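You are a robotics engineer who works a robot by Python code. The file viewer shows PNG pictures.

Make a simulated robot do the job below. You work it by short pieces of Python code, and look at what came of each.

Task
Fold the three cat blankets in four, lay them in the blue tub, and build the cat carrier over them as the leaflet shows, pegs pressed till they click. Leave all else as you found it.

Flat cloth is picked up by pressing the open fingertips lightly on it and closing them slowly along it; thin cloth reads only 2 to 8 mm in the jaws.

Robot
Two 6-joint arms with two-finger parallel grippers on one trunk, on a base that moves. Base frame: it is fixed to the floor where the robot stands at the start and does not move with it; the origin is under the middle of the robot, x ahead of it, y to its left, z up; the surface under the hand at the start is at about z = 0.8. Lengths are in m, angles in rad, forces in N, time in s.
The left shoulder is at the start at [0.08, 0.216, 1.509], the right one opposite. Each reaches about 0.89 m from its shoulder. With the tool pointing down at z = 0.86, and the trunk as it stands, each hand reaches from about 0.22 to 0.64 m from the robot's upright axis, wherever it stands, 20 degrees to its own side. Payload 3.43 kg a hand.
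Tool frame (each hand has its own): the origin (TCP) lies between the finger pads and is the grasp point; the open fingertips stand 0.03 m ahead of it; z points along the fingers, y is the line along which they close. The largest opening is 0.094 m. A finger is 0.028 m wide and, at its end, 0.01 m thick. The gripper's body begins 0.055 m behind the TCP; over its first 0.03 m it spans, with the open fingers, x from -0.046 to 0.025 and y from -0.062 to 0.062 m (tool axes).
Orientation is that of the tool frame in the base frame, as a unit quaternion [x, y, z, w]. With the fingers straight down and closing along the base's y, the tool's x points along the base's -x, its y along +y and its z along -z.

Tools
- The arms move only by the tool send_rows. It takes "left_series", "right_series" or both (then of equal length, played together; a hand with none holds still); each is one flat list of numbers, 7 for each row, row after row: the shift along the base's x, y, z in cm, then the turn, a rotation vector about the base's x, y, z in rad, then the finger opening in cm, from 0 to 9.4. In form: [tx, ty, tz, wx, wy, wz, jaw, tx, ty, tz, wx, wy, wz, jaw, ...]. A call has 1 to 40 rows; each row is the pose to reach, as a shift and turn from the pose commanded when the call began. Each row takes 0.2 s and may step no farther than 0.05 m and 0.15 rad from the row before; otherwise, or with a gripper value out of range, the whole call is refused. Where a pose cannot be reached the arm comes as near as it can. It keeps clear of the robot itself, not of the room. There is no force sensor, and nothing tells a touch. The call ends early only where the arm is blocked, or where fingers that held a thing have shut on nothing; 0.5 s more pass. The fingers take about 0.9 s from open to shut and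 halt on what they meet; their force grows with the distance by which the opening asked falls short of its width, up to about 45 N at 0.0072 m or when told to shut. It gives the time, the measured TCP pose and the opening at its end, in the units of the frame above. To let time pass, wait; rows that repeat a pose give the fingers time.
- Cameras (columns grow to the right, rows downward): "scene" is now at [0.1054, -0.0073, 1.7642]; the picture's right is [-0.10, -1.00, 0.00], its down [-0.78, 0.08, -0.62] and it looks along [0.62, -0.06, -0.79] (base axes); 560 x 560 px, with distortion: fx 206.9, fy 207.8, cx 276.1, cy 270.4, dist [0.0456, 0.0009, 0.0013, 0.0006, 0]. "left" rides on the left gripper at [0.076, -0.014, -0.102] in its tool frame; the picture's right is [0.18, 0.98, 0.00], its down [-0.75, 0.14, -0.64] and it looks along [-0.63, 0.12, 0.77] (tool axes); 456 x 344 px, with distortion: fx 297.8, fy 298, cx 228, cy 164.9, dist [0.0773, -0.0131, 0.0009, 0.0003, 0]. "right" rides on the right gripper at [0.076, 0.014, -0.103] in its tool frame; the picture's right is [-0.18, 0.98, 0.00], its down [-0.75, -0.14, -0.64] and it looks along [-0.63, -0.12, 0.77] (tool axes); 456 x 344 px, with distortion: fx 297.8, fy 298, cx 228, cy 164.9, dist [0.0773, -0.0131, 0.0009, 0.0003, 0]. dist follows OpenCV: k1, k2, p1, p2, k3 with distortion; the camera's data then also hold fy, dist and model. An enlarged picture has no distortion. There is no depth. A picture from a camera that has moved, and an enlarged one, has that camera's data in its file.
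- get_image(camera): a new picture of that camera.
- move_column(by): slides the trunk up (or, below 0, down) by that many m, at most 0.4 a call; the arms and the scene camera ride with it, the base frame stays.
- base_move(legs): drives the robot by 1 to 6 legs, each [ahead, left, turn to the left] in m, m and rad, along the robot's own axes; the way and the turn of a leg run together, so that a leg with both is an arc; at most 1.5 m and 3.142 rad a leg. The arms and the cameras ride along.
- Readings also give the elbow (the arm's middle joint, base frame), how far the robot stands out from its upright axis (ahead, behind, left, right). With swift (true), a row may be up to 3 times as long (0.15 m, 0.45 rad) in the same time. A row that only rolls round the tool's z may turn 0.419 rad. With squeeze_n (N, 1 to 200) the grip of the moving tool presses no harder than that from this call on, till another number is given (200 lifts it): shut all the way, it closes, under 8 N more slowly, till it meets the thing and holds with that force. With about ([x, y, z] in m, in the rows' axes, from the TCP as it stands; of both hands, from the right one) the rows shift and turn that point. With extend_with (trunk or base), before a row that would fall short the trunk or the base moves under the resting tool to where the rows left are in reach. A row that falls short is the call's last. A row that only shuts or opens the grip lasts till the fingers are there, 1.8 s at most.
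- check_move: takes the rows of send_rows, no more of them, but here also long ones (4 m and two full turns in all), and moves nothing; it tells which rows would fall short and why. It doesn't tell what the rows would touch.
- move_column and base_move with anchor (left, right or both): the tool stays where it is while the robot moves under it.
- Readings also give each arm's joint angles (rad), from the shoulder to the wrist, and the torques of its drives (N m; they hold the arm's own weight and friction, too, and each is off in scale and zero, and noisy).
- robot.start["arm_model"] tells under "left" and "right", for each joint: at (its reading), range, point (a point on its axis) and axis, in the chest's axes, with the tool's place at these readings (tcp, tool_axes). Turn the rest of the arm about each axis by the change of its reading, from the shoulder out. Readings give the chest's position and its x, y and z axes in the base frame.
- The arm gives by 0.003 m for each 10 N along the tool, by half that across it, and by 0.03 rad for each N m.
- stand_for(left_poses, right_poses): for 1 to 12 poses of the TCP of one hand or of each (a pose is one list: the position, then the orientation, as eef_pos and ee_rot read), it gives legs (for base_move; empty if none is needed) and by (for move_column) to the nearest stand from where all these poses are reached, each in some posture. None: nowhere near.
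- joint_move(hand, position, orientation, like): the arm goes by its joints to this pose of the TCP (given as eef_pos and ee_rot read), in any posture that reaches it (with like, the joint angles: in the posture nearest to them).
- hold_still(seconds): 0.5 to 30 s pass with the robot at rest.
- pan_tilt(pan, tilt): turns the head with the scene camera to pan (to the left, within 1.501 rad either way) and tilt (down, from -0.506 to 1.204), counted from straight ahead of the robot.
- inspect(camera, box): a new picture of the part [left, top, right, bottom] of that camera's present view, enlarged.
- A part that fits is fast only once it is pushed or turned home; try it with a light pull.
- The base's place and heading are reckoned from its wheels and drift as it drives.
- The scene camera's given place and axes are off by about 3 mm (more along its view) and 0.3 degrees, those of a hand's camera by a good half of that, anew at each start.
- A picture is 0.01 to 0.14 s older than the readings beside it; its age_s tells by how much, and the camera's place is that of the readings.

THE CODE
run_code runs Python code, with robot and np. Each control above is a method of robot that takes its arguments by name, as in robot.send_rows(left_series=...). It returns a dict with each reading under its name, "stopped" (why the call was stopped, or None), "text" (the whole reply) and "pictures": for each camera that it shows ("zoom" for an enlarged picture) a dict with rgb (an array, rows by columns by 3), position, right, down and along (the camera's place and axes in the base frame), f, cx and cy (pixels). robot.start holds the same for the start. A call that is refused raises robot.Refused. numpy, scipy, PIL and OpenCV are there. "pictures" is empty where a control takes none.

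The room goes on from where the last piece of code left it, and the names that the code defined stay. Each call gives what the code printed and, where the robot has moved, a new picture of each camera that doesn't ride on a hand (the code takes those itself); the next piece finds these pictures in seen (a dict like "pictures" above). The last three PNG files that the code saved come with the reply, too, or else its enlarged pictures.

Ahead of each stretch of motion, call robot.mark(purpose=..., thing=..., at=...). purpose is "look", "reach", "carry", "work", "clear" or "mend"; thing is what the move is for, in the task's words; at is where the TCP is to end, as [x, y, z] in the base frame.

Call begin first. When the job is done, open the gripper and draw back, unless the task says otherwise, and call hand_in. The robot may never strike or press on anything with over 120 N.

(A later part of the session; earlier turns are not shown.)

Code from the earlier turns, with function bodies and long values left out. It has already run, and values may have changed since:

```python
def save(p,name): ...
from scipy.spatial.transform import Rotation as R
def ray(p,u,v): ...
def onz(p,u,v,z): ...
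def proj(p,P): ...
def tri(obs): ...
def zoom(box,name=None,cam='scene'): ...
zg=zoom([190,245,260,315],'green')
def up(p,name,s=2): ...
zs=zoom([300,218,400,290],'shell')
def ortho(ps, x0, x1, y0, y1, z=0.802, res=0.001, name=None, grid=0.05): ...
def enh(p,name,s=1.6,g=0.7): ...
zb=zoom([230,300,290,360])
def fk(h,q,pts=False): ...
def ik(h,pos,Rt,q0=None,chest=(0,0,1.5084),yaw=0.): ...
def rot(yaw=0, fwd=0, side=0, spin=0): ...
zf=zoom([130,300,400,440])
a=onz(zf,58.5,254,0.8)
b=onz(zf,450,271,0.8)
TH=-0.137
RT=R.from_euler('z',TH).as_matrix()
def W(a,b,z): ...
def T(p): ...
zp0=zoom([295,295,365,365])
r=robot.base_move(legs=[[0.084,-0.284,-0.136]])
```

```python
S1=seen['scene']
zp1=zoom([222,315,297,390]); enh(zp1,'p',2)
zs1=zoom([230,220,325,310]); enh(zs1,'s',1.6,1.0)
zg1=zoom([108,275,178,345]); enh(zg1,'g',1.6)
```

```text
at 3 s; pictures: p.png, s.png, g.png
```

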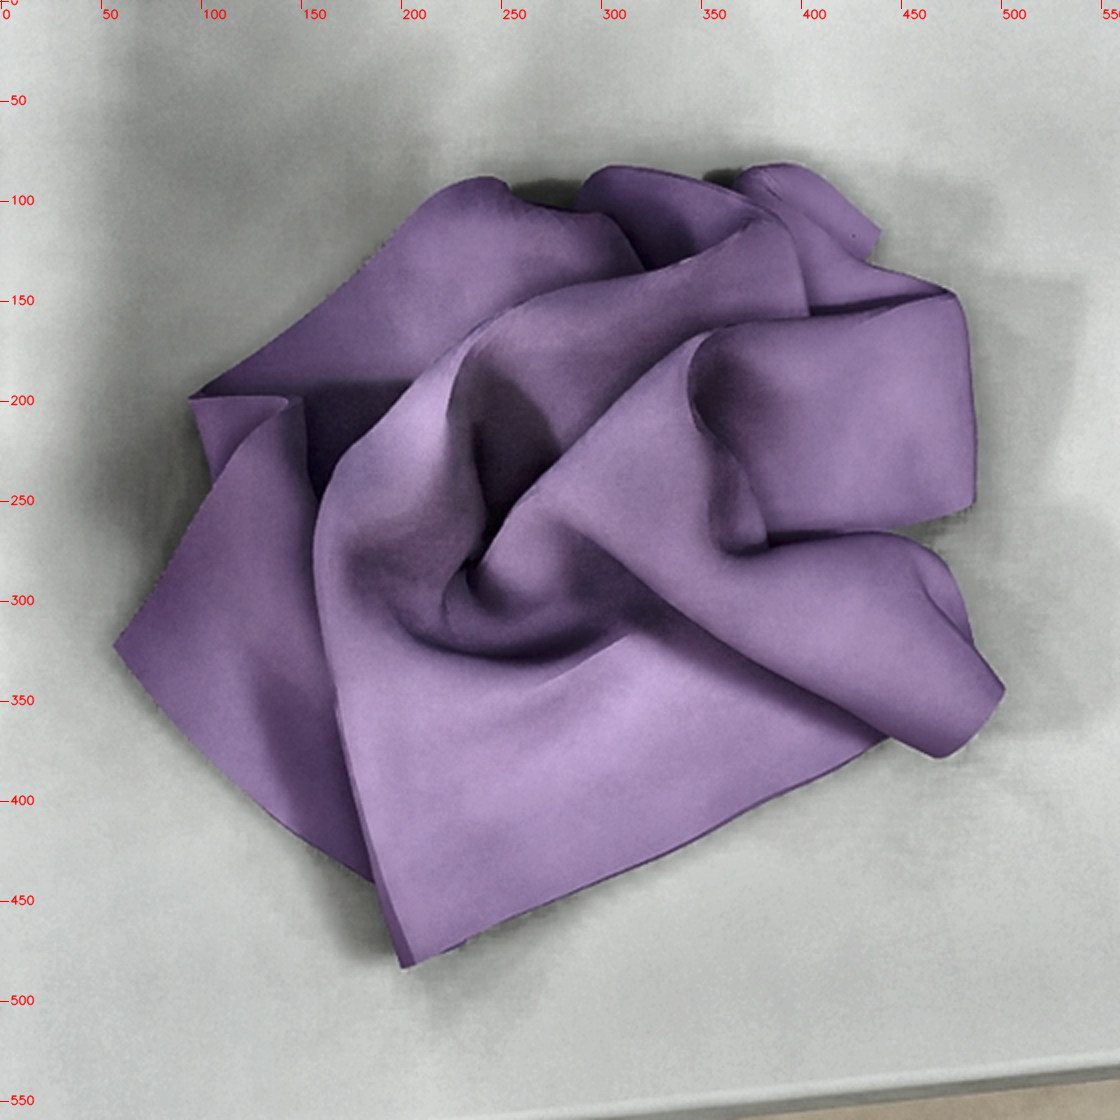

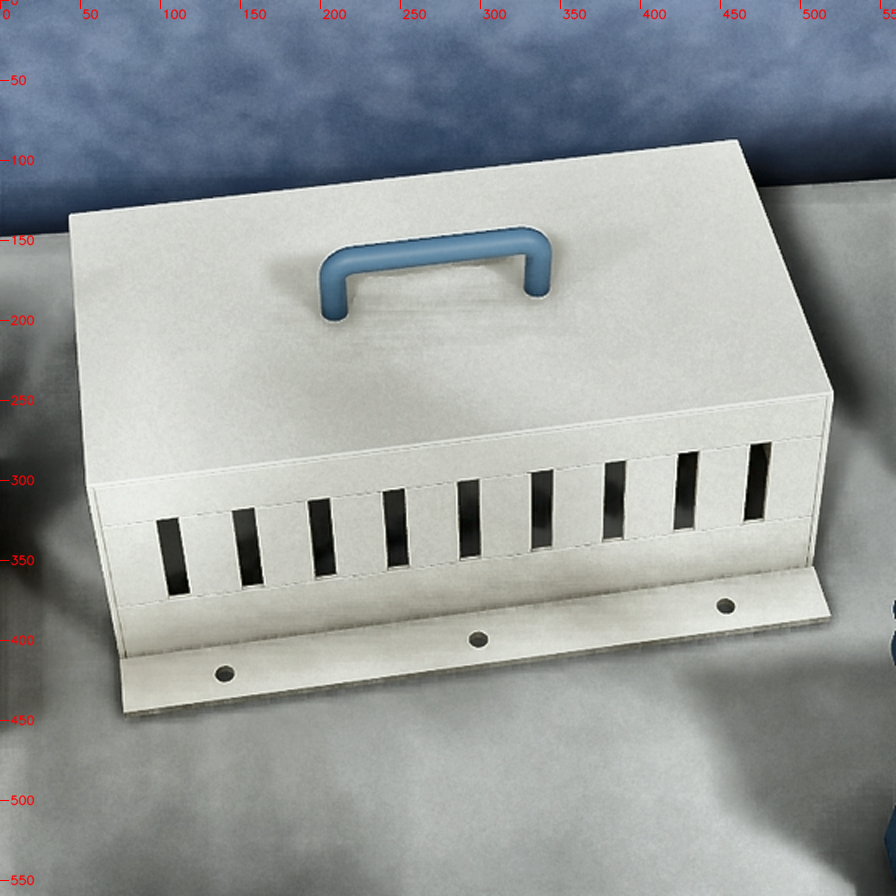

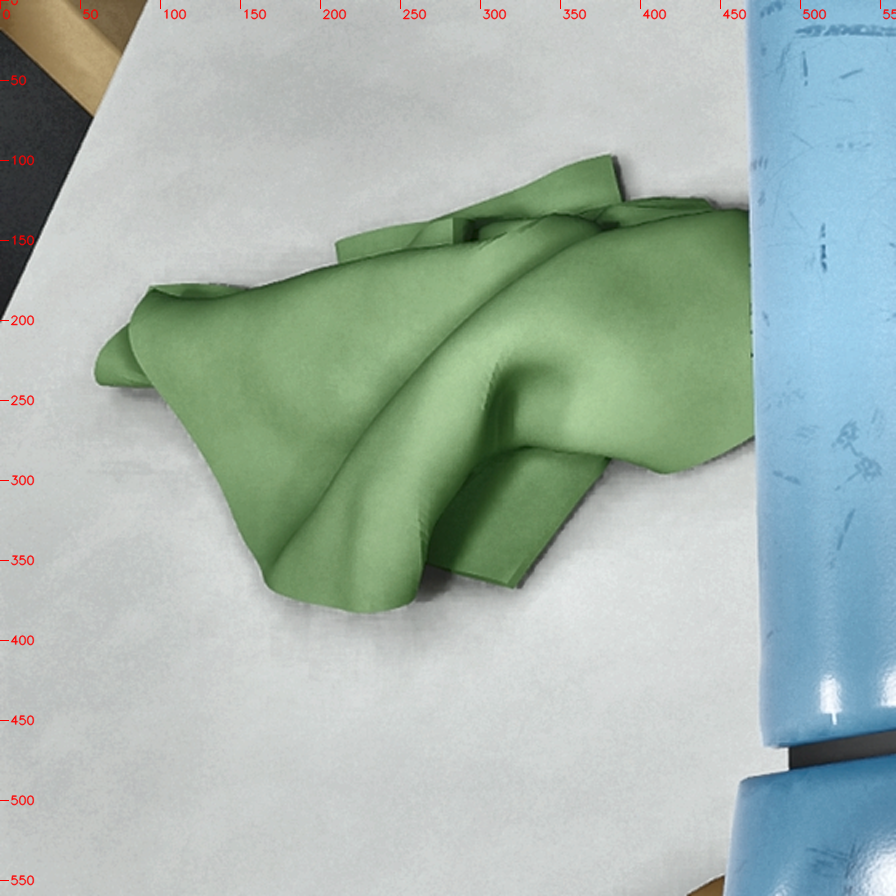

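```python
def tt(name,obs):
    X,e=tri(obs); print(name,'T',T(X),e); return X
tt('hole1',[(zs,119.5,393.5),(zs1,140,421)])
tt('hole3',[(zs,411.5,387.5),(zs1,453,378.5)])
tt('topFL',[(zs,72,274),(zs1,54,302)])
tt('topFR',[(zs,505,266),(zs1,520,244)])
tt('topBL',[(zs,46,126),(zs1,43,134)])
tt('topBR',[(zs,434,120),(zs1,460,87)])
tt('pA',[(zp0,66,297),(zp1,56,322)])
tt('pB',[(zp0,228,463),(zp1,200,483)])
tt('pk',[(zp0,165,190),(zp1,148,198)])
tt('pl',[(zp0,98,183),(zp1,94,199)])
tt('pm',[(zp0,243,288),(zp1,234,283)])
tt('green c',[(zg,308,362),(zg1,321,367)])
tt('green far',[(zg,339,139),(zg1,382,97)])
for u,v in [(487,250),(502,344),(440,115),(475,146),(445,368)]: print((u,v),T(onz(zp1,u,v,0.81)))
```

```text
hole1 T [ 0.8368 -0.2215  0.8118] [0.0007, 0.0007]
hole3 T [ 0.8576 -0.5191  0.8104] [0.0009, 0.0009]
topFL T [ 0.8837 -0.1595  0.9364] [0.0, 0.0]
topFR T [ 0.9127 -0.5765  0.9344] [0.0003, 0.0003]
topBL T [ 1.0929 -0.1458  0.9395] [0.0009, 0.0009]
topBR T [ 1.1232 -0.5616  0.9369] [0.0007, 0.0007]
pA T [ 0.4923 -0.1054  0.8082] [0.0006, 0.0006]
pB T [ 0.3967 -0.1897  0.8184] [0.0011, 0.0011]
pk T [ 0.5493 -0.1633  0.8387] [0.0001, 0.0001]
pl T [ 0.5611 -0.1269  0.8172] [0.0013, 0.0013]
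pm T [ 0.5044 -0.2108  0.8057] [0.0006, 0.0006]
green c T [0.7048 0.289  0.8119] [0.0015, 0.0015]
green far T [0.9023 0.3018 0.8122] [0.0011, 0.0011]
(487, 250) [ 0.5086 -0.3641  0.81  ]
(502, 344) [ 0.4541 -0.3659  0.81  ]
(440, 115) [ 0.5958 -0.345   0.81  ]
(475, 146) [ 0.5735 -0.3648  0.81  ]
(445, 368) [ 0.4441 -0.3313  0.81  ]
at 3 s; pictures: none, as the robot has not moved
```

```python
z1=zoom([226,340,271,385]); enh(z1,'p1',1.8,0.6)
z2=zoom([255,320,300,365]); enh(z2,'p2',1.8,0.6)
enh(zp0,'p0',1.8,0.6)
```

```text
at 3 s; pictures: p1.png, p2.png, p0.png
```

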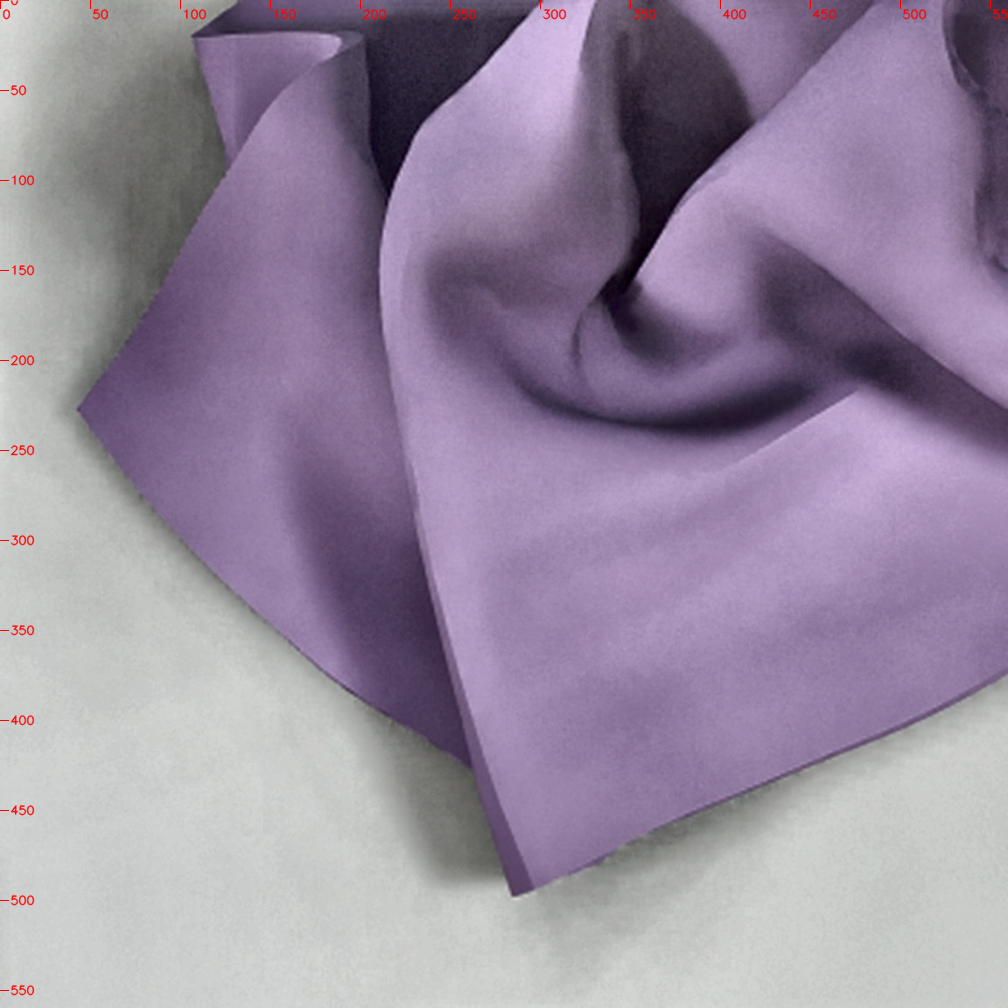

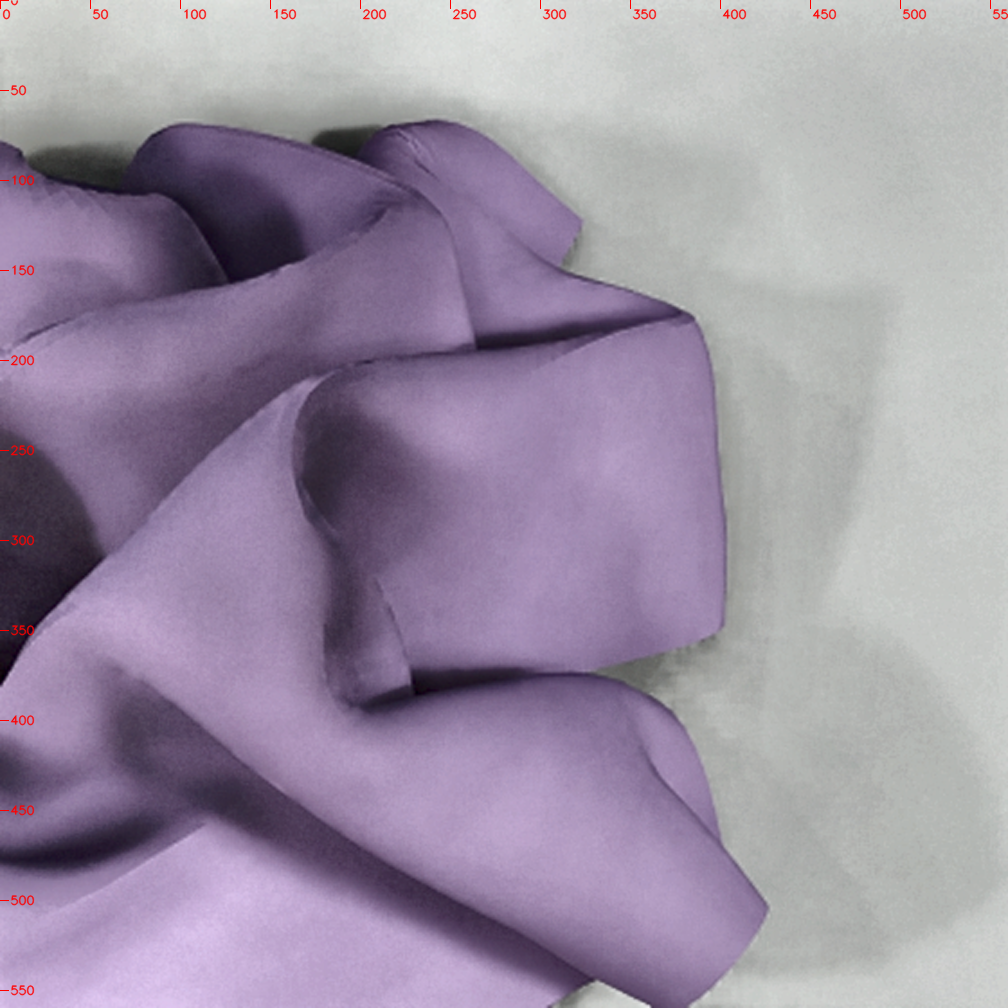

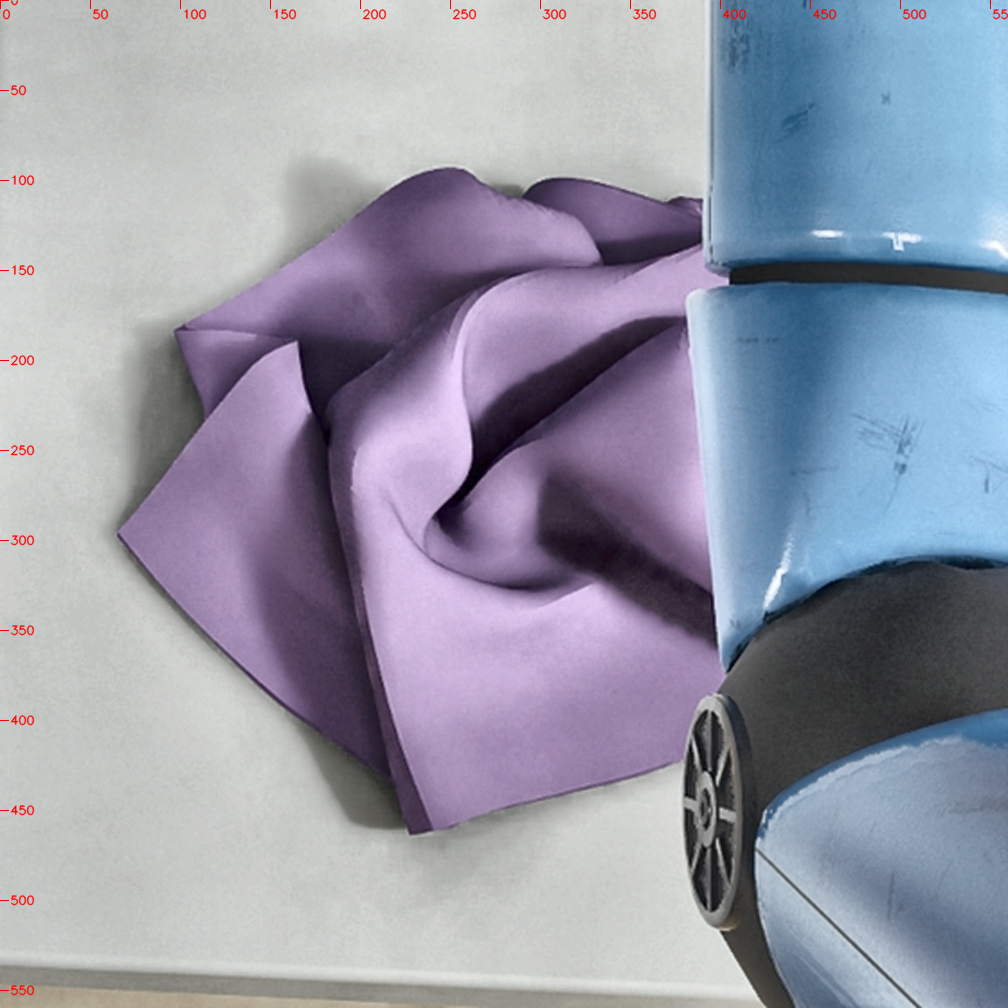

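```python
from scipy.interpolate import PchipInterpolator
from scipy.spatial.transform import Slerp
CMD={}; LAST={}
def sync(r,hands=('left','right'),jaw=False):
    for h in hands:
        j=CMD[h][2] if (h in CMD and not jaw) else r[h+'_gripper_width']
        CMD[h]=[T(r[h+'_eef_pos']),RT.T@R.from_quat(r[h+'_ee_rot']).as_matrix(),j]
    LAST['r']=r
sync(r,jaw=True)
def status(r=None):
    r=r or LAST['r']
    for h in ('left','right'):
        p=T(r[h+'_eef_pos']); Q=RT.T@R.from_quat(r[h+'_ee_rot']).as_matrix()
        print(h,'at',p,'err',np.round((p-CMD[h][0])*1000,1),'rot err %.3f'%R.from_matrix(Q@CMD[h][1].T).magnitude(),'jaw %.4f'%r[h+'_gripper_width'],'q',np.round(r[h+'_joint angles'],2),'tq',np.round(r[h+'_joint torques'],1))
    print('t',r['clock'],'stopped',r['stopped'],'chest',T(r['chest position']))
def plan(left=None,right=None,v=0.2,w=0.6,ease=True,start=None):
    """waypoints (pos,R,jaw[,speed]) in table coords; None keeps the last value. Both lists of equal length (or one absent)."""
    start=start or CMD
    hs={h:wp for h,wp in (('left',left),('right',right)) if wp}
    n=max(len(x) for x in hs.values()); K={}
    sp=[v]*n
    for h,wp in hs.items():
        k=[list(start[h])]
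        for i in range(n):
            x=wp[i] if i<len(wp) and wp[i] is not None else (None,None,None)
            x=list(x)+[None]*(4-len(x))
            k.append([np.array(x[0],float) if x[0] is not None else k[-1][0], x[1] if x[1] is not None else k[-1][1], x[2] if x[2] is not None else k[-1][2]])
            if x[3] is not None: sp[i]=x[3]
        K[h]=k
    dt=[]
    for i in range(n):
        d=0.2
        for h,k in K.items():
            d=max(d,np.linalg.norm(k[i+1][0]-k[i][0])/sp[i],R.from_matrix(k[i+1][1]@k[i][1].T).magnitude()/w,abs(k[i+1][2]-k[i][2])/0.09)
        dt.append(d)
    ts=np.r_[0,np.cumsum(dt)]; Tt=ts[-1]
    for scale in np.arange(1,3,0.04):
        ta=min(0.4,Tt/2) if ease else 0
        N=max(1,int(np.ceil((Tt+ta)*scale/0.2-1e-6)))
        u=np.arange(1,N+1)/N*(Tt+ta)
        if ease: s=np.where(u<ta,u*u/(2*ta),np.where(u>Tt,Tt-(Tt+ta-u)**2/(2*ta),u-ta/2))
        else: s=u
        s=np.clip(s,0,Tt); out={}; ok=True
        for h,k in K.items():
            P=np.array([x[0] for x in k])
            P=PchipInterpolator(ts,P)(s) if n>1 else P[0]+np.outer(s/Tt,P[1]-P[0])
            Q=Slerp(ts,R.from_matrix(np.array([x[1] for x in k])))(s).as_matrix()
            J=np.interp(s,ts,[x[2] for x in k])
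            out[h]=[[P[i],Q[i],float(J[i])] for i in range(N)]
            pr=[k[0]]+out[h]
            for a_,b_ in zip(pr[:-1],pr[1:]):
                if np.linalg.norm(a_[0]-b_[0])>0.0485 or R.from_matrix(a_[1]@b_[1].T).magnitude()>0.146: ok=False
        if ok: return out
def rows_of(seq,base):
    o=[]
    for p,Q,j in seq:
        o+=list(RT@(p-base[0])*100)+list(RT@R.from_matrix(Q@base[1].T).as_rotvec())+[float(np.clip(j*100,0,9.4))]
    return [float(x) for x in o]
def check(pl):
    N=len(next(iter(pl.values()))); idx=np.unique(np.linspace(0,N-1,min(N,40)).round().astype(int))
    r=robot.check_move(**{h+'_series':rows_of([s[i] for i in idx],CMD[h]) for h,s in pl.items()})
    print(N,'rows; check:',r['text']); return r
def run(pl,quiet=False,**kw):
    N=len(next(iter(pl.values())))
    for i in range(0,N,40):
        r=robot.send_rows(**{h+'_series':rows_of(s[i:i+40],CMD[h]) for h,s in pl.items()},**kw)
        LAST['r']=r
        for h,s in pl.items(): CMD[h]=list(s[i:i+40][-1])
        if r['stopped']:
            print('STOPPED',r['text']); status(r); sync(r,list(pl)); return r
    if not quiet: status(r)
    return r
def go(left=None,right=None,v=0.2,w=0.6,ease=True,quiet=False,**kw): return run(plan(left,right,v,w,ease),quiet,**kw)
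def mark(purpose,thing,p): robot.mark(purpose=purpose,thing=thing,at=[float(x) for x in W(*p)])
def cam(h): return robot.get_image(camera=h)['pictures'][h]
def chest():
    r=LAST['r']; ax=np.array(r['chest axes']); return T(r['chest position']), np.arctan2(ax[0][1],ax[0][0])-TH
def reach(h,p,Q,q0=None,ch=None):
    c,y=chest(); q,e=ik(h,p,Q,q0 if q0 is not None else LAST['r'][h+'_joint angles'],chest=c if ch is None else ch,yaw=y); return q,e
print(chest())
pl=plan(left=[((0.494,-0.1235,0.90),rot(),0.045)])
check(pl)
mark('reach','purple cat blanket corner',(0.494,-0.1235,0.831))
run(pl)
La=cam('left'); enh(La,'La',2,0.8)
```

```text
(array([ 0.1029, -0.2791,  1.5084]), np.float64(0.0012831266499888916))
9 rows; check: every row is in reach
left at [ 0.4934 -0.1207  0.8999] err [-0.6  2.8 -0.1] rot err 0.008 jaw 0.0440 q [-0.19 -0.1   0.    1.67  0.   -1.56  0.19] tq [ 2.6  7.4  0.1  6.5 -0.1  0.1  0. ]
right at [ 0.6589 -0.5876  1.0674] err [-0.4  2.5  0.8] rot err 0.003 jaw 0.0940 q [ 0.2   0.41  0.    1.54 -0.   -1.95 -0.2 ] tq [-1.  14.5 -0.7  6.9 -0.  -0.1 -0. ]
t 5.3 stopped None chest [ 0.102  -0.2762  1.5084]
at 5 s; pictures: scene, La.png
```

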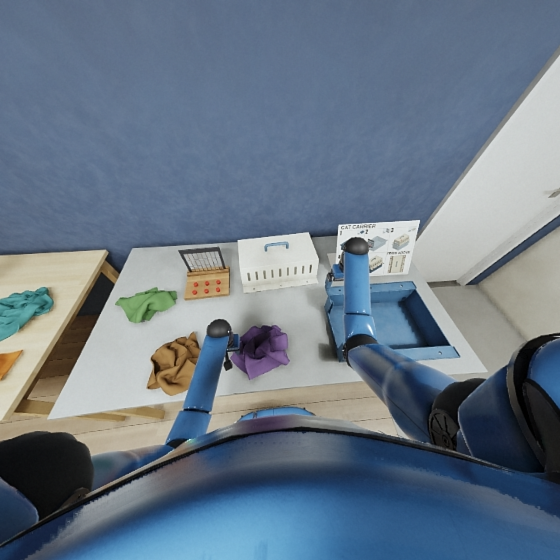

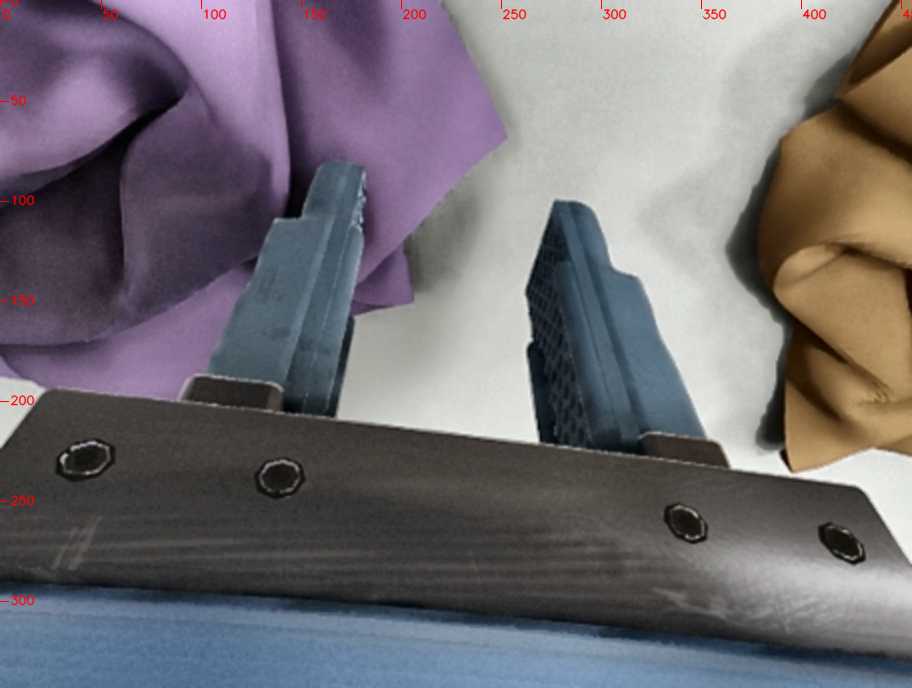

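```python
CMD['left'][0]=CMD['left'][0]+np.array([-0.0009,0.0029,0]); sync(LAST['r'],['right'])
tt('A',[(La,253,68),(zp0,66,297)])
print(T(onz(La,253,68,0.803)),T(onz(zp0,66,297,0.803)))
mark('reach','purple cat blanket corner',(0.494,-0.1225,0.831))
go(left=[((0.494,-0.1225,0.845),rot(),0.045,0.12),((0.494,-0.1225,0.831),rot(),0.045,0.04)])
Lb=cam('left'); enh(Lb,'Lb',2,0.8)
```

```text
A T [ 0.4917 -0.105   0.8098] [0.0005, 0.0005]
[ 0.4938 -0.1041  0.803 ] [ 0.495  -0.1058  0.803 ]
left at [ 0.4947 -0.1235  0.8377] err [ 0.7 -1.   6.7] rot err 0.017 jaw 0.0437 q [-0.19 -0.06  0.    1.42  0.01 -1.35  0.19] tq [ 1.8  3.3 -0.   1.1 -0.4  0.4  0. ]
right at [ 0.6571 -0.5876  1.0683] err [-1.8  0.1  0.9] rot err 0.002 jaw 0.0940 q [ 0.2   0.41  0.    1.54 -0.   -1.95 -0.2 ] tq [-1.  13.6 -0.8  6.8  0.  -0.  -0.1]
t 6.7 stopped None chest [ 0.0993 -0.2762  1.5087]
at 7 s; pictures: scene, Lb.png
```

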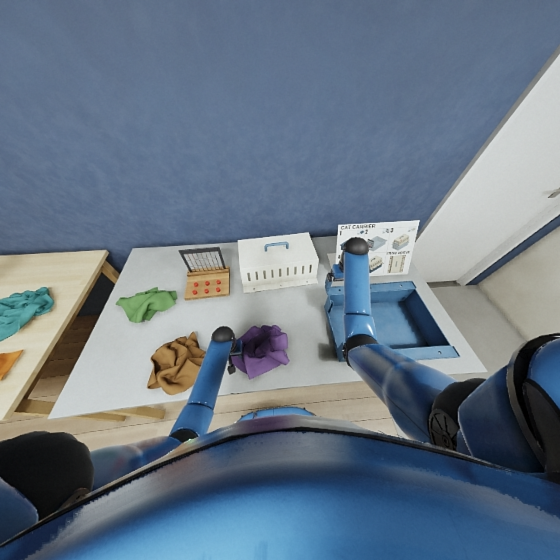

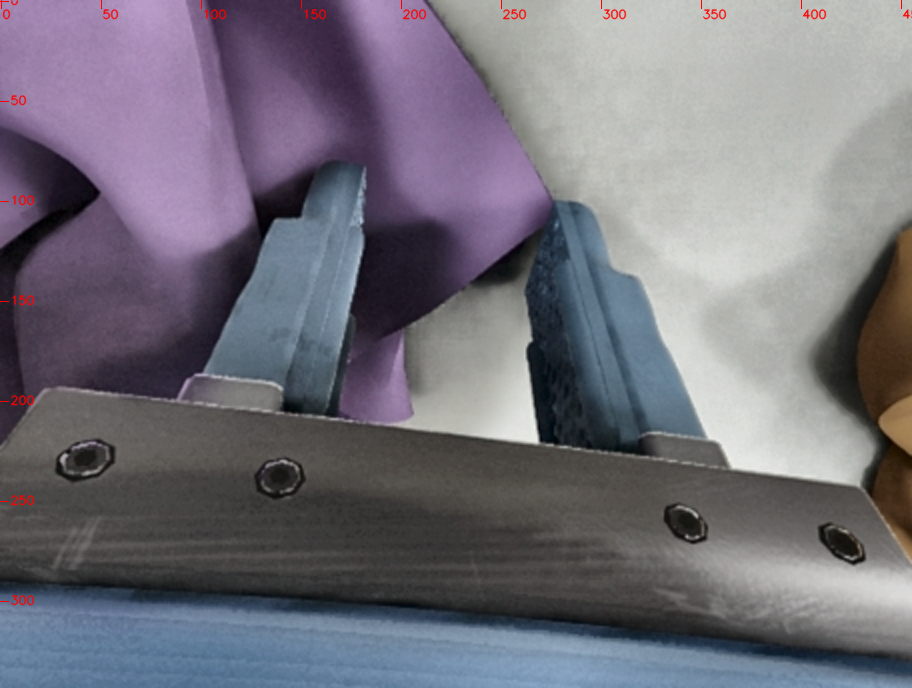

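```python
def close(hands,n=6,to=0.0,dz=0.0,quiet=False,**kw):
    pl={}
    for h in hands:
        p,Q,j=CMD[h]
        pl[h]=[[p+np.array([0,0,dz*min(1,(i+1)/1)]),Q,j+(to-j)*min(1,(i+1)/n)] for i in range(n+2)]
    return run(pl,quiet,**kw)
mark('reach','purple cat blanket corner',(0.494,-0.1225,0.836))
close(['left'],n=7,dz=0.0048)
Lc=cam('left'); enh(Lc,'Lc',2,0.8)
```

```text
left at [ 0.4952 -0.1241  0.839 ] err [ 1.2 -1.6  3.2] rot err 0.010 jaw 0.0038 q [-0.2  -0.06  0.    1.43  0.   -1.36  0.2 ] tq [ 2.8  5.5 -0.1  3.7 -0.5  0.1  0.1]
right at [ 0.6583 -0.5881  1.0677] err [-0.6 -0.5  0.3] rot err 0.000 jaw 0.0940 q [ 0.2   0.41  0.    1.54 -0.   -1.95 -0.2 ] tq [-1.3 14.5 -0.6  7.2  0.  -0.1 -0.1]
t 9.4 stopped None chest [ 0.101  -0.2768  1.5084]
at 9 s; pictures: scene, Lc.png
```

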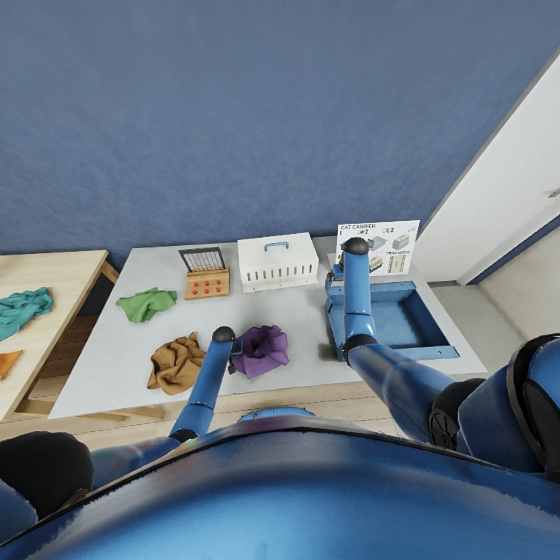

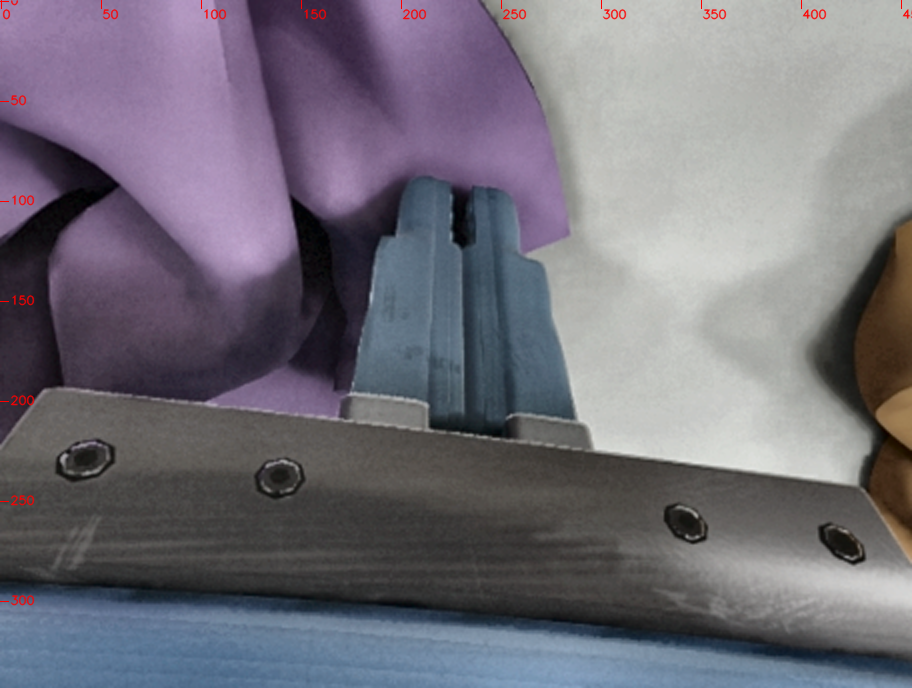

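```python
mark('work','purple cat blanket',(0.50,-0.12,0.92))
go(left=[((0.497,-0.115,0.92),rot(),0.0)],v=0.12)
Lc=cam('left'); enh(Lc,'Lc',2,0.8)
z=zoom([200,300,300,400]); enh(z,'z',1.6,0.8)
```

```text
STOPPED clock: 10.5
left_eef_pos: [0.4744, -0.185, 0.8886]
left_ee_rot: [0.068, 0.998, 0.0, 0.003]
left_gripper_width: 0.0
left_joint angles: [-0.185, -0.094, 0.0, 1.623, 0.0, -1.522, 0.185]
left_joint torques: [2.22, 7.93, -0.08, 6.08, -0.16, 0.14, 0.08]
left_elbow: [0.174, -0.085, 1.144]
right_eef_pos: [0.5722, -0.6721, 1.0678]
right_ee_rot: [0.068, 0.998, 0.0, 0.0]
right_gripper_width: 0.094
right_joint angles: [0.201, 0.407, 0.0, 1.541, 0.0, -1.948, -0.199]
right_joint torques: [-0.76, 14.66, -0.88, 7.1, 0.03, -0.13, 0.0]
right_elbow: [0.281, -0.57, 1.19]
left joints allow a turn about the tool's z of: [3.142, -2.793]
trunk travel left (down, up): [-0.84, 0.0]
robot x, y, heading: [0.0642, -0.2873, -0.136]
stands out: [0.6, 0.4, 0.37, 0.37]
chest position: [0.0629, -0.2874, 1.5084]
chest axes: [[0.9909, -0.1349, 0.0001], [0.1349, 0.9909, 0.0001], [-0.0001, -0.0001, 1.0]]
head pan, tilt: [-0.096, 0.904]
stopped in row 4 (left hand): the held thing left the tool; the commanded pose is now the measured one
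left at [ 0.4952 -0.1185  0.8886] err [ -1.8  -3.5 -31.4] rot err 0.006 jaw 0.0000 q [-0.18 -0.09  0.    1.62  0.   -1.52  0.18] tq [ 2.2  7.9 -0.1  6.1 -0.2  0.1  0.1]
right at [ 0.6586 -0.5877  1.0678] err [-0.3 -0.   0.4] rot err 0.000 jaw 0.0940 q [ 0.2   0.41  0.    1.54  0.   -1.95 -0.2 ] tq [-0.8 14.7 -0.9  7.1  0.  -0.1  0. ]
t 10.5 stopped stopped in row 4 (left hand): the held thing left the tool; the commanded pose is now the measured one chest [ 0.1016 -0.2761  1.5084]
at 10 s; pictures: scene, Lc.png, z.png
```

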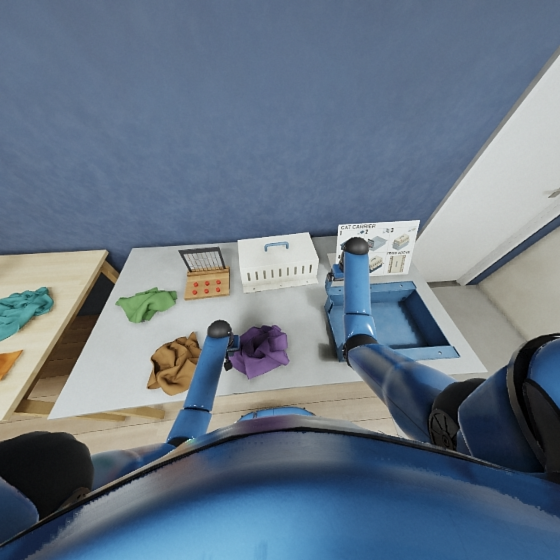

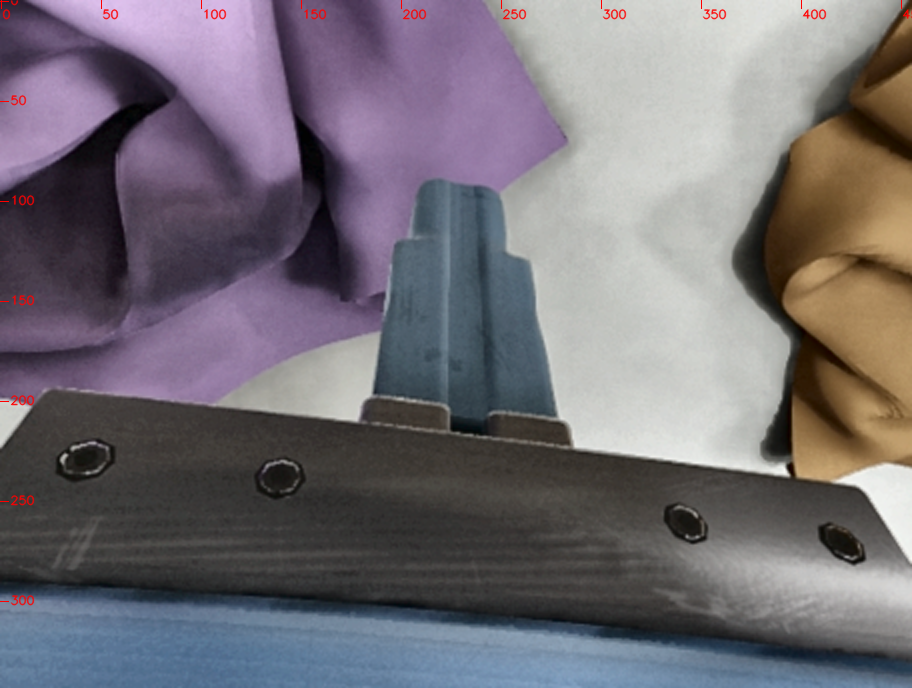

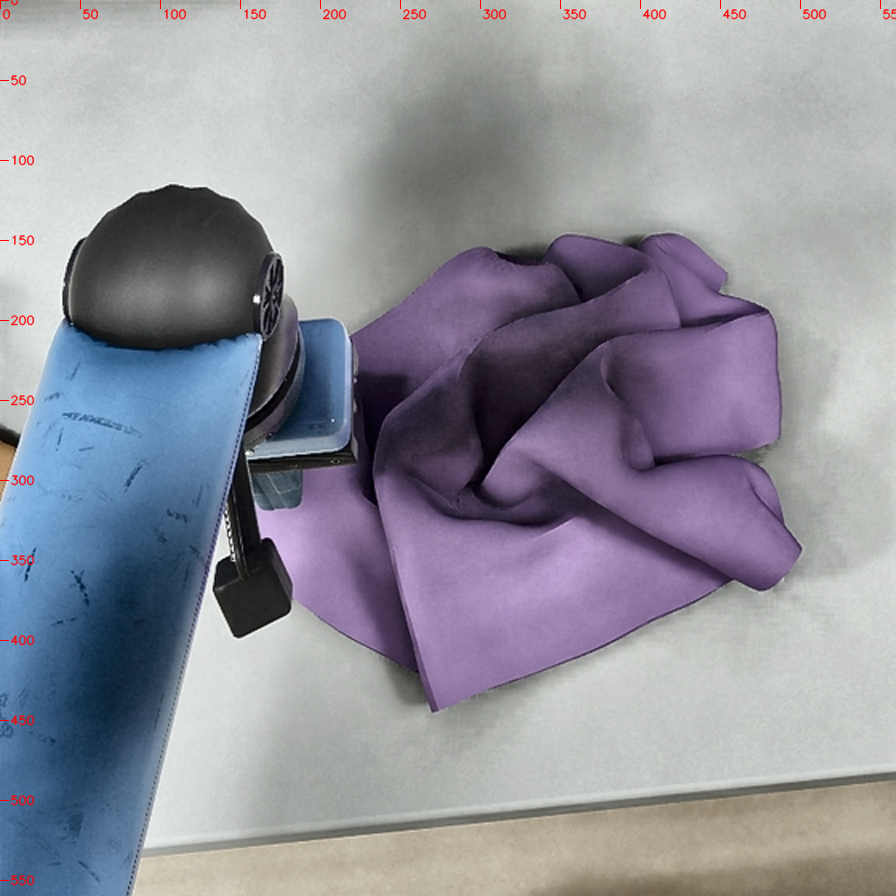

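```python
ZT=0.806
A=T(onz(Lc,283,71,0.809)); print(A, T(onz(Lc,240,0,0.809)),T(onz(Lc,251,94,0.809)))
g=np.array([A[0]-0.001,A[1]-0.042,0.8365])
mark('mend','purple cat blanket corner',g)
go(left=[(g+[0,0,0.02],rot(),0.05,0.08),(g,rot(),0.05,0.04)])
Lb=cam('left'); enh(Lb,'Lb',2,0.8)
close(['left'],n=8)
Lc=cam('left'); enh(Lc,'Lc',2,0.8)
```

```text
[ 0.4878 -0.085   0.809 ] [ 0.4547 -0.1197  0.809 ] [ 0.5065 -0.101   0.809 ]
left at [ 0.4875 -0.127   0.8402] err [ 0.8 -0.   3.7] rot err 0.011 jaw 0.0502 q [-0.21 -0.08  0.    1.45  0.01 -1.36  0.21] tq [2.4 4.3 0.  2.8 0.  0.  0. ]
right at [ 0.6581 -0.5874  1.0679] err [-0.8  0.2  0.5] rot err 0.003 jaw 0.0940 q [ 0.2   0.41  0.    1.54 -0.   -1.95 -0.2 ] tq [-0.6 13.8 -0.8  7.   0.1 -0.1 -0. ]
t 12.3 stopped None chest [ 0.1006 -0.2759  1.5086]
left at [ 0.4881 -0.1282  0.8408] err [ 1.3 -1.3  4.3] rot err 0.009 jaw 0.0067 q [-0.21 -0.08  0.    1.45  0.01 -1.37  0.21] tq [ 3.6  3.2 -0.1  2.8 -0.7 -0.1  0. ]
right at [ 0.6582 -0.5882  1.0677] err [-0.7 -0.6  0.3] rot err 0.002 jaw 0.0940 q [ 0.2   0.41  0.    1.54 -0.   -1.95 -0.2 ] tq [-1.2 14.6 -0.8  6.4  0.  -0.1 -0.1]
t 20.7 stopped None chest [ 0.101  -0.2769  1.5084]
at 21 s; pictures: scene, Lb.png, Lc.png
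```

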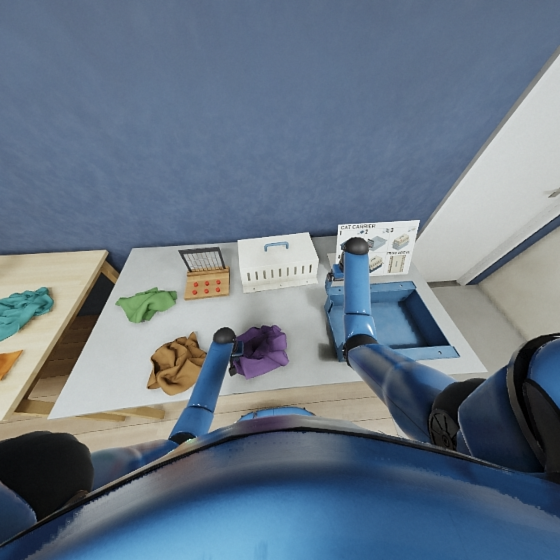

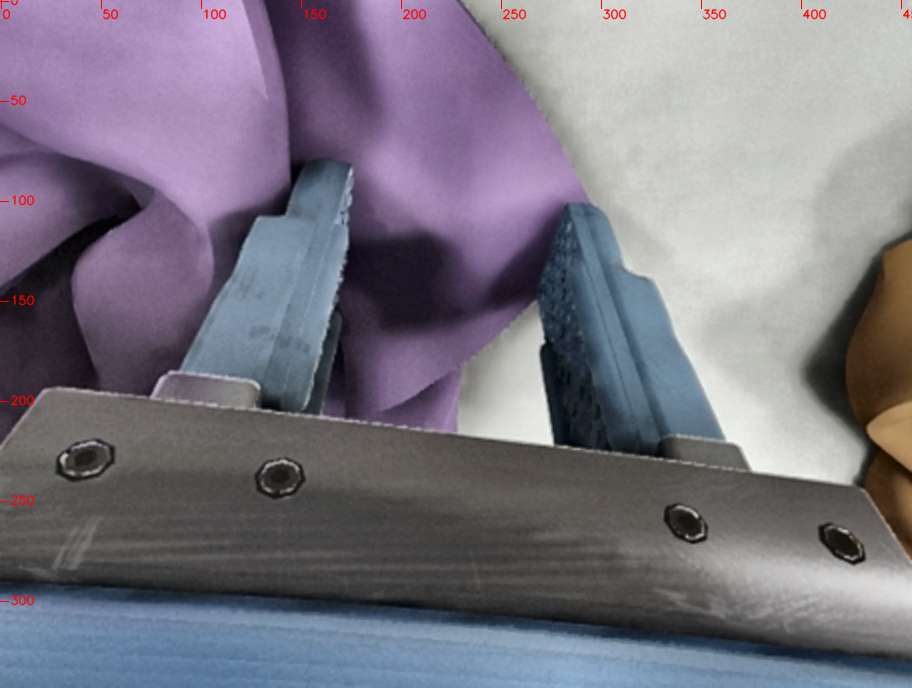

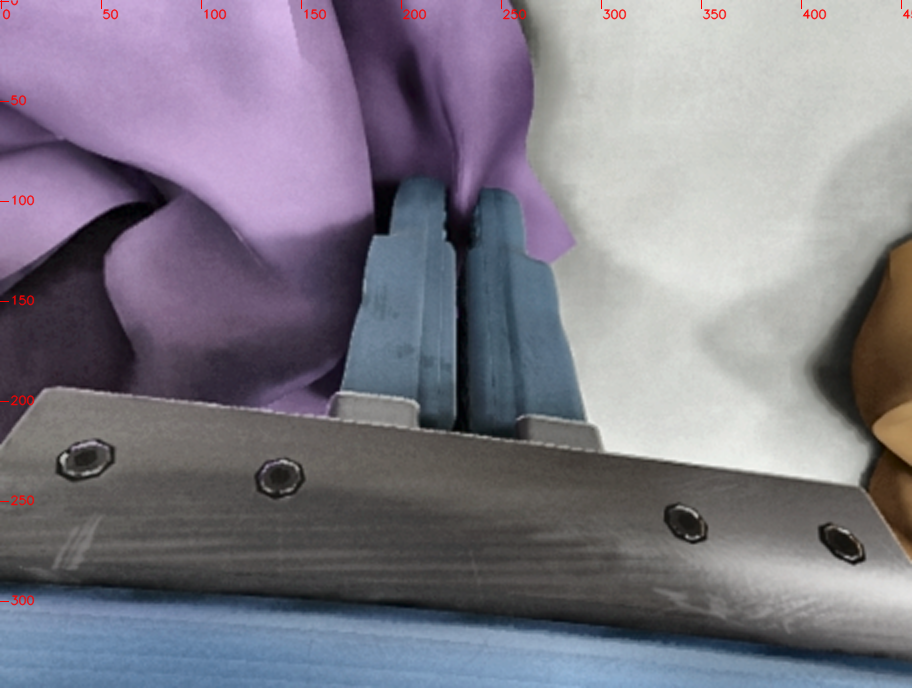

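```python
pl=plan(left=[((0.49,-0.13,0.90),rot(),0.0,0.10),((0.53,-0.17,1.05),rot(fwd=20),0.0,0.18),((0.58,-0.20,1.24),rot(fwd=45),0.0,0.18)])
check(pl)
mark('work','purple cat blanket',(0.58,-0.20,1.24))
run(pl)
Rc=cam('right'); Lc=cam('left'); z=zoom([170,230,340,400])
enh(Lc,'Lc',2,0.8); enh(z,'z',1.8,0.8)
```

```text
16 rows; check: every row is in reach
left at [ 0.5809 -0.2008  1.2407] err [ 0.9 -0.8  0.7] rot err 0.007 jaw 0.0062 q [-0.51  0.1   0.    2.41 -0.36 -1.78  0.3 ] tq [ 2.2 10.1  0.   5.3 -0.4  1.   0. ]
right at [ 0.6591 -0.5875  1.0674] err [0.2 0.1 0. ] rot err 0.002 jaw 0.0940 q [ 0.2   0.41  0.    1.54 -0.   -1.95 -0.2 ] tq [-1.  14.6 -0.3  7.   0.1 -0.  -0.1]
t 24.3 stopped None chest [ 0.1023 -0.276   1.5084]
at 25 s; pictures: scene, Lc.png, z.png
```

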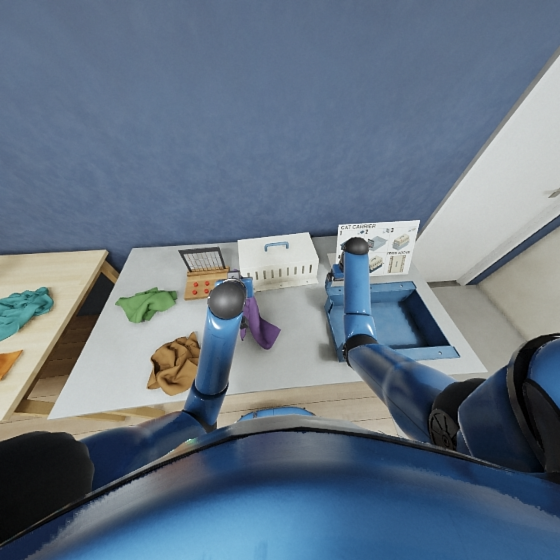

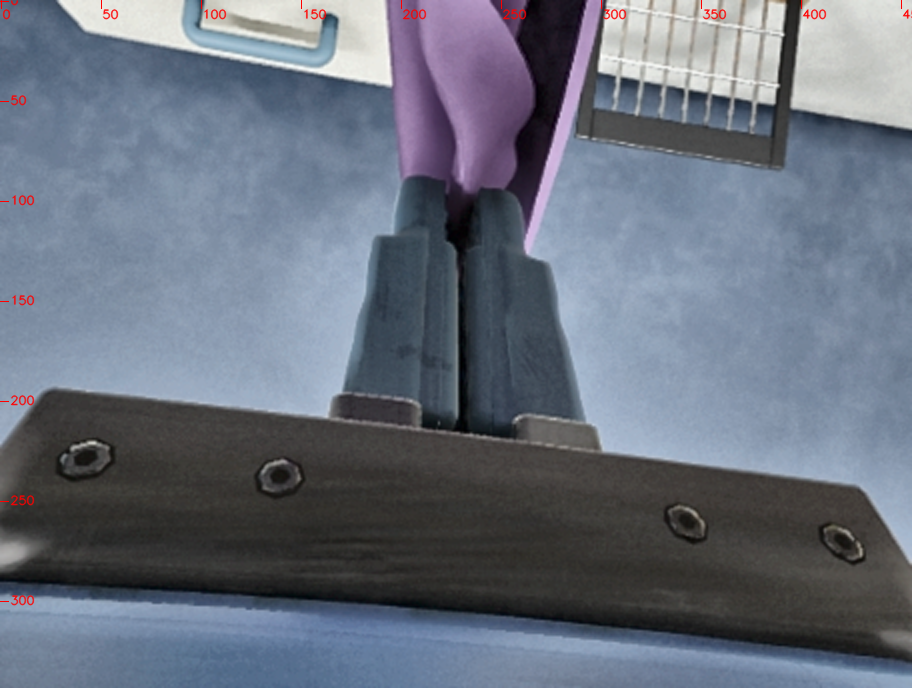

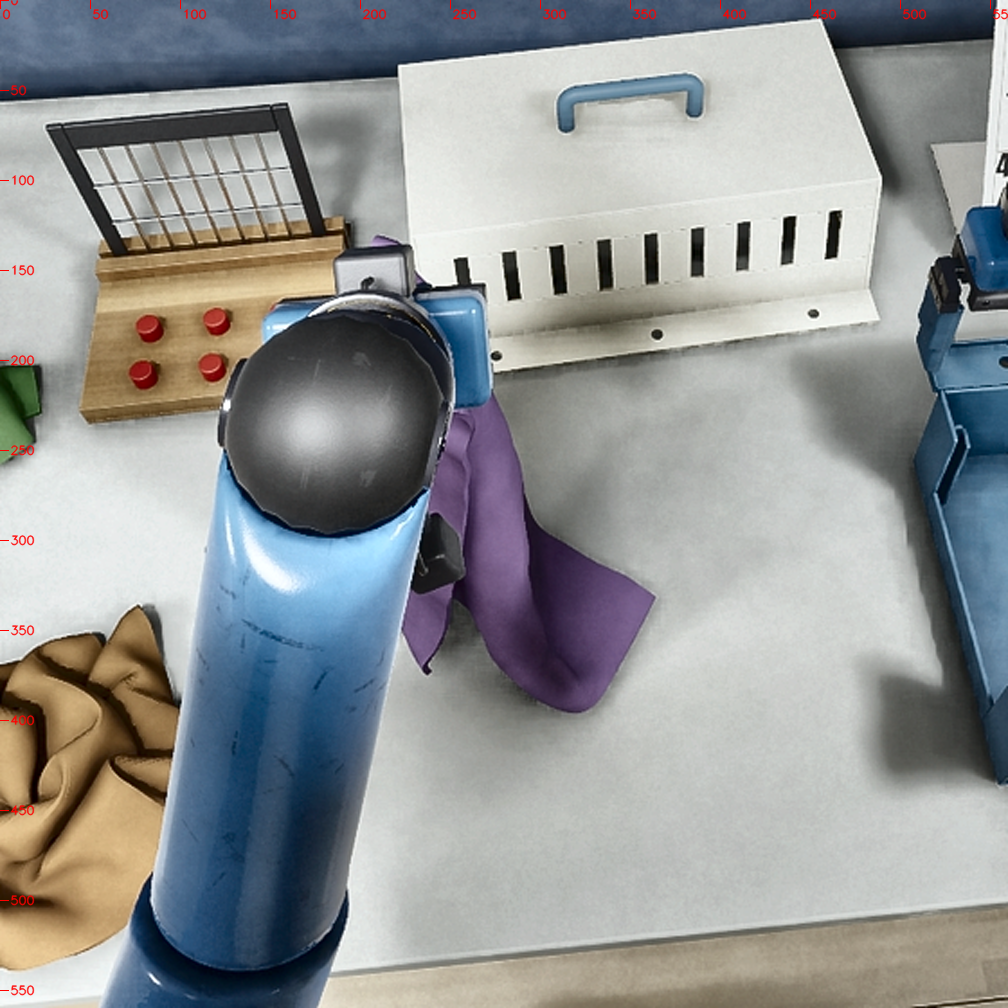

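```python
for zz in (0.81,0.85,0.9,0.95): print(zz,T(onz(z,237,374,zz)))
print('bottom',T(onz(z,363,332,0.81)))
zh=z
Qr=rot(side=40,spin=90)
pl=plan(right=[((0.54,-0.42,1.02),Qr,0.06)])
check(pl)
mark('reach','purple cat blanket second corner',(0.54,-0.42,1.02))
run(pl)
Rc=cam('right'); z=zoom([225,290,295,360])
enh(Rc,'Rc',2,0.8); enh(z,'z',1.6,0.8)
```

```text
0.81 [ 0.5508 -0.16    0.81  ]
0.85 [ 0.5364 -0.1651  0.85  ]
0.9 [ 0.5184 -0.1716  0.9   ]
0.95 [ 0.5003 -0.178   0.95  ]
bottom [ 0.5946 -0.3405  0.81  ]
17 rows; check: every row is in reach
left at [ 0.5801 -0.1997  1.24  ] err [0.1 0.3 0. ] rot err 0.004 jaw 0.0062 q [-0.5   0.09  0.    2.41 -0.36 -1.77  0.3 ] tq [ 2.8  9.5 -0.2  5.7 -0.3  1.1  0. ]
right at [ 0.54   -0.4204  1.0199] err [-0.  -0.4 -0.1] rot err 0.004 jaw 0.0610 q [ 0.17  0.02  0.    1.76  0.72 -1.84 -1.56] tq [-1.8  8.6 -0.7  7.   0.7  0.1 -0. ]
t 32.3 stopped None chest [ 0.1021 -0.2761  1.5084]
at 32 s; pictures: scene, Rc.png, z.png
```

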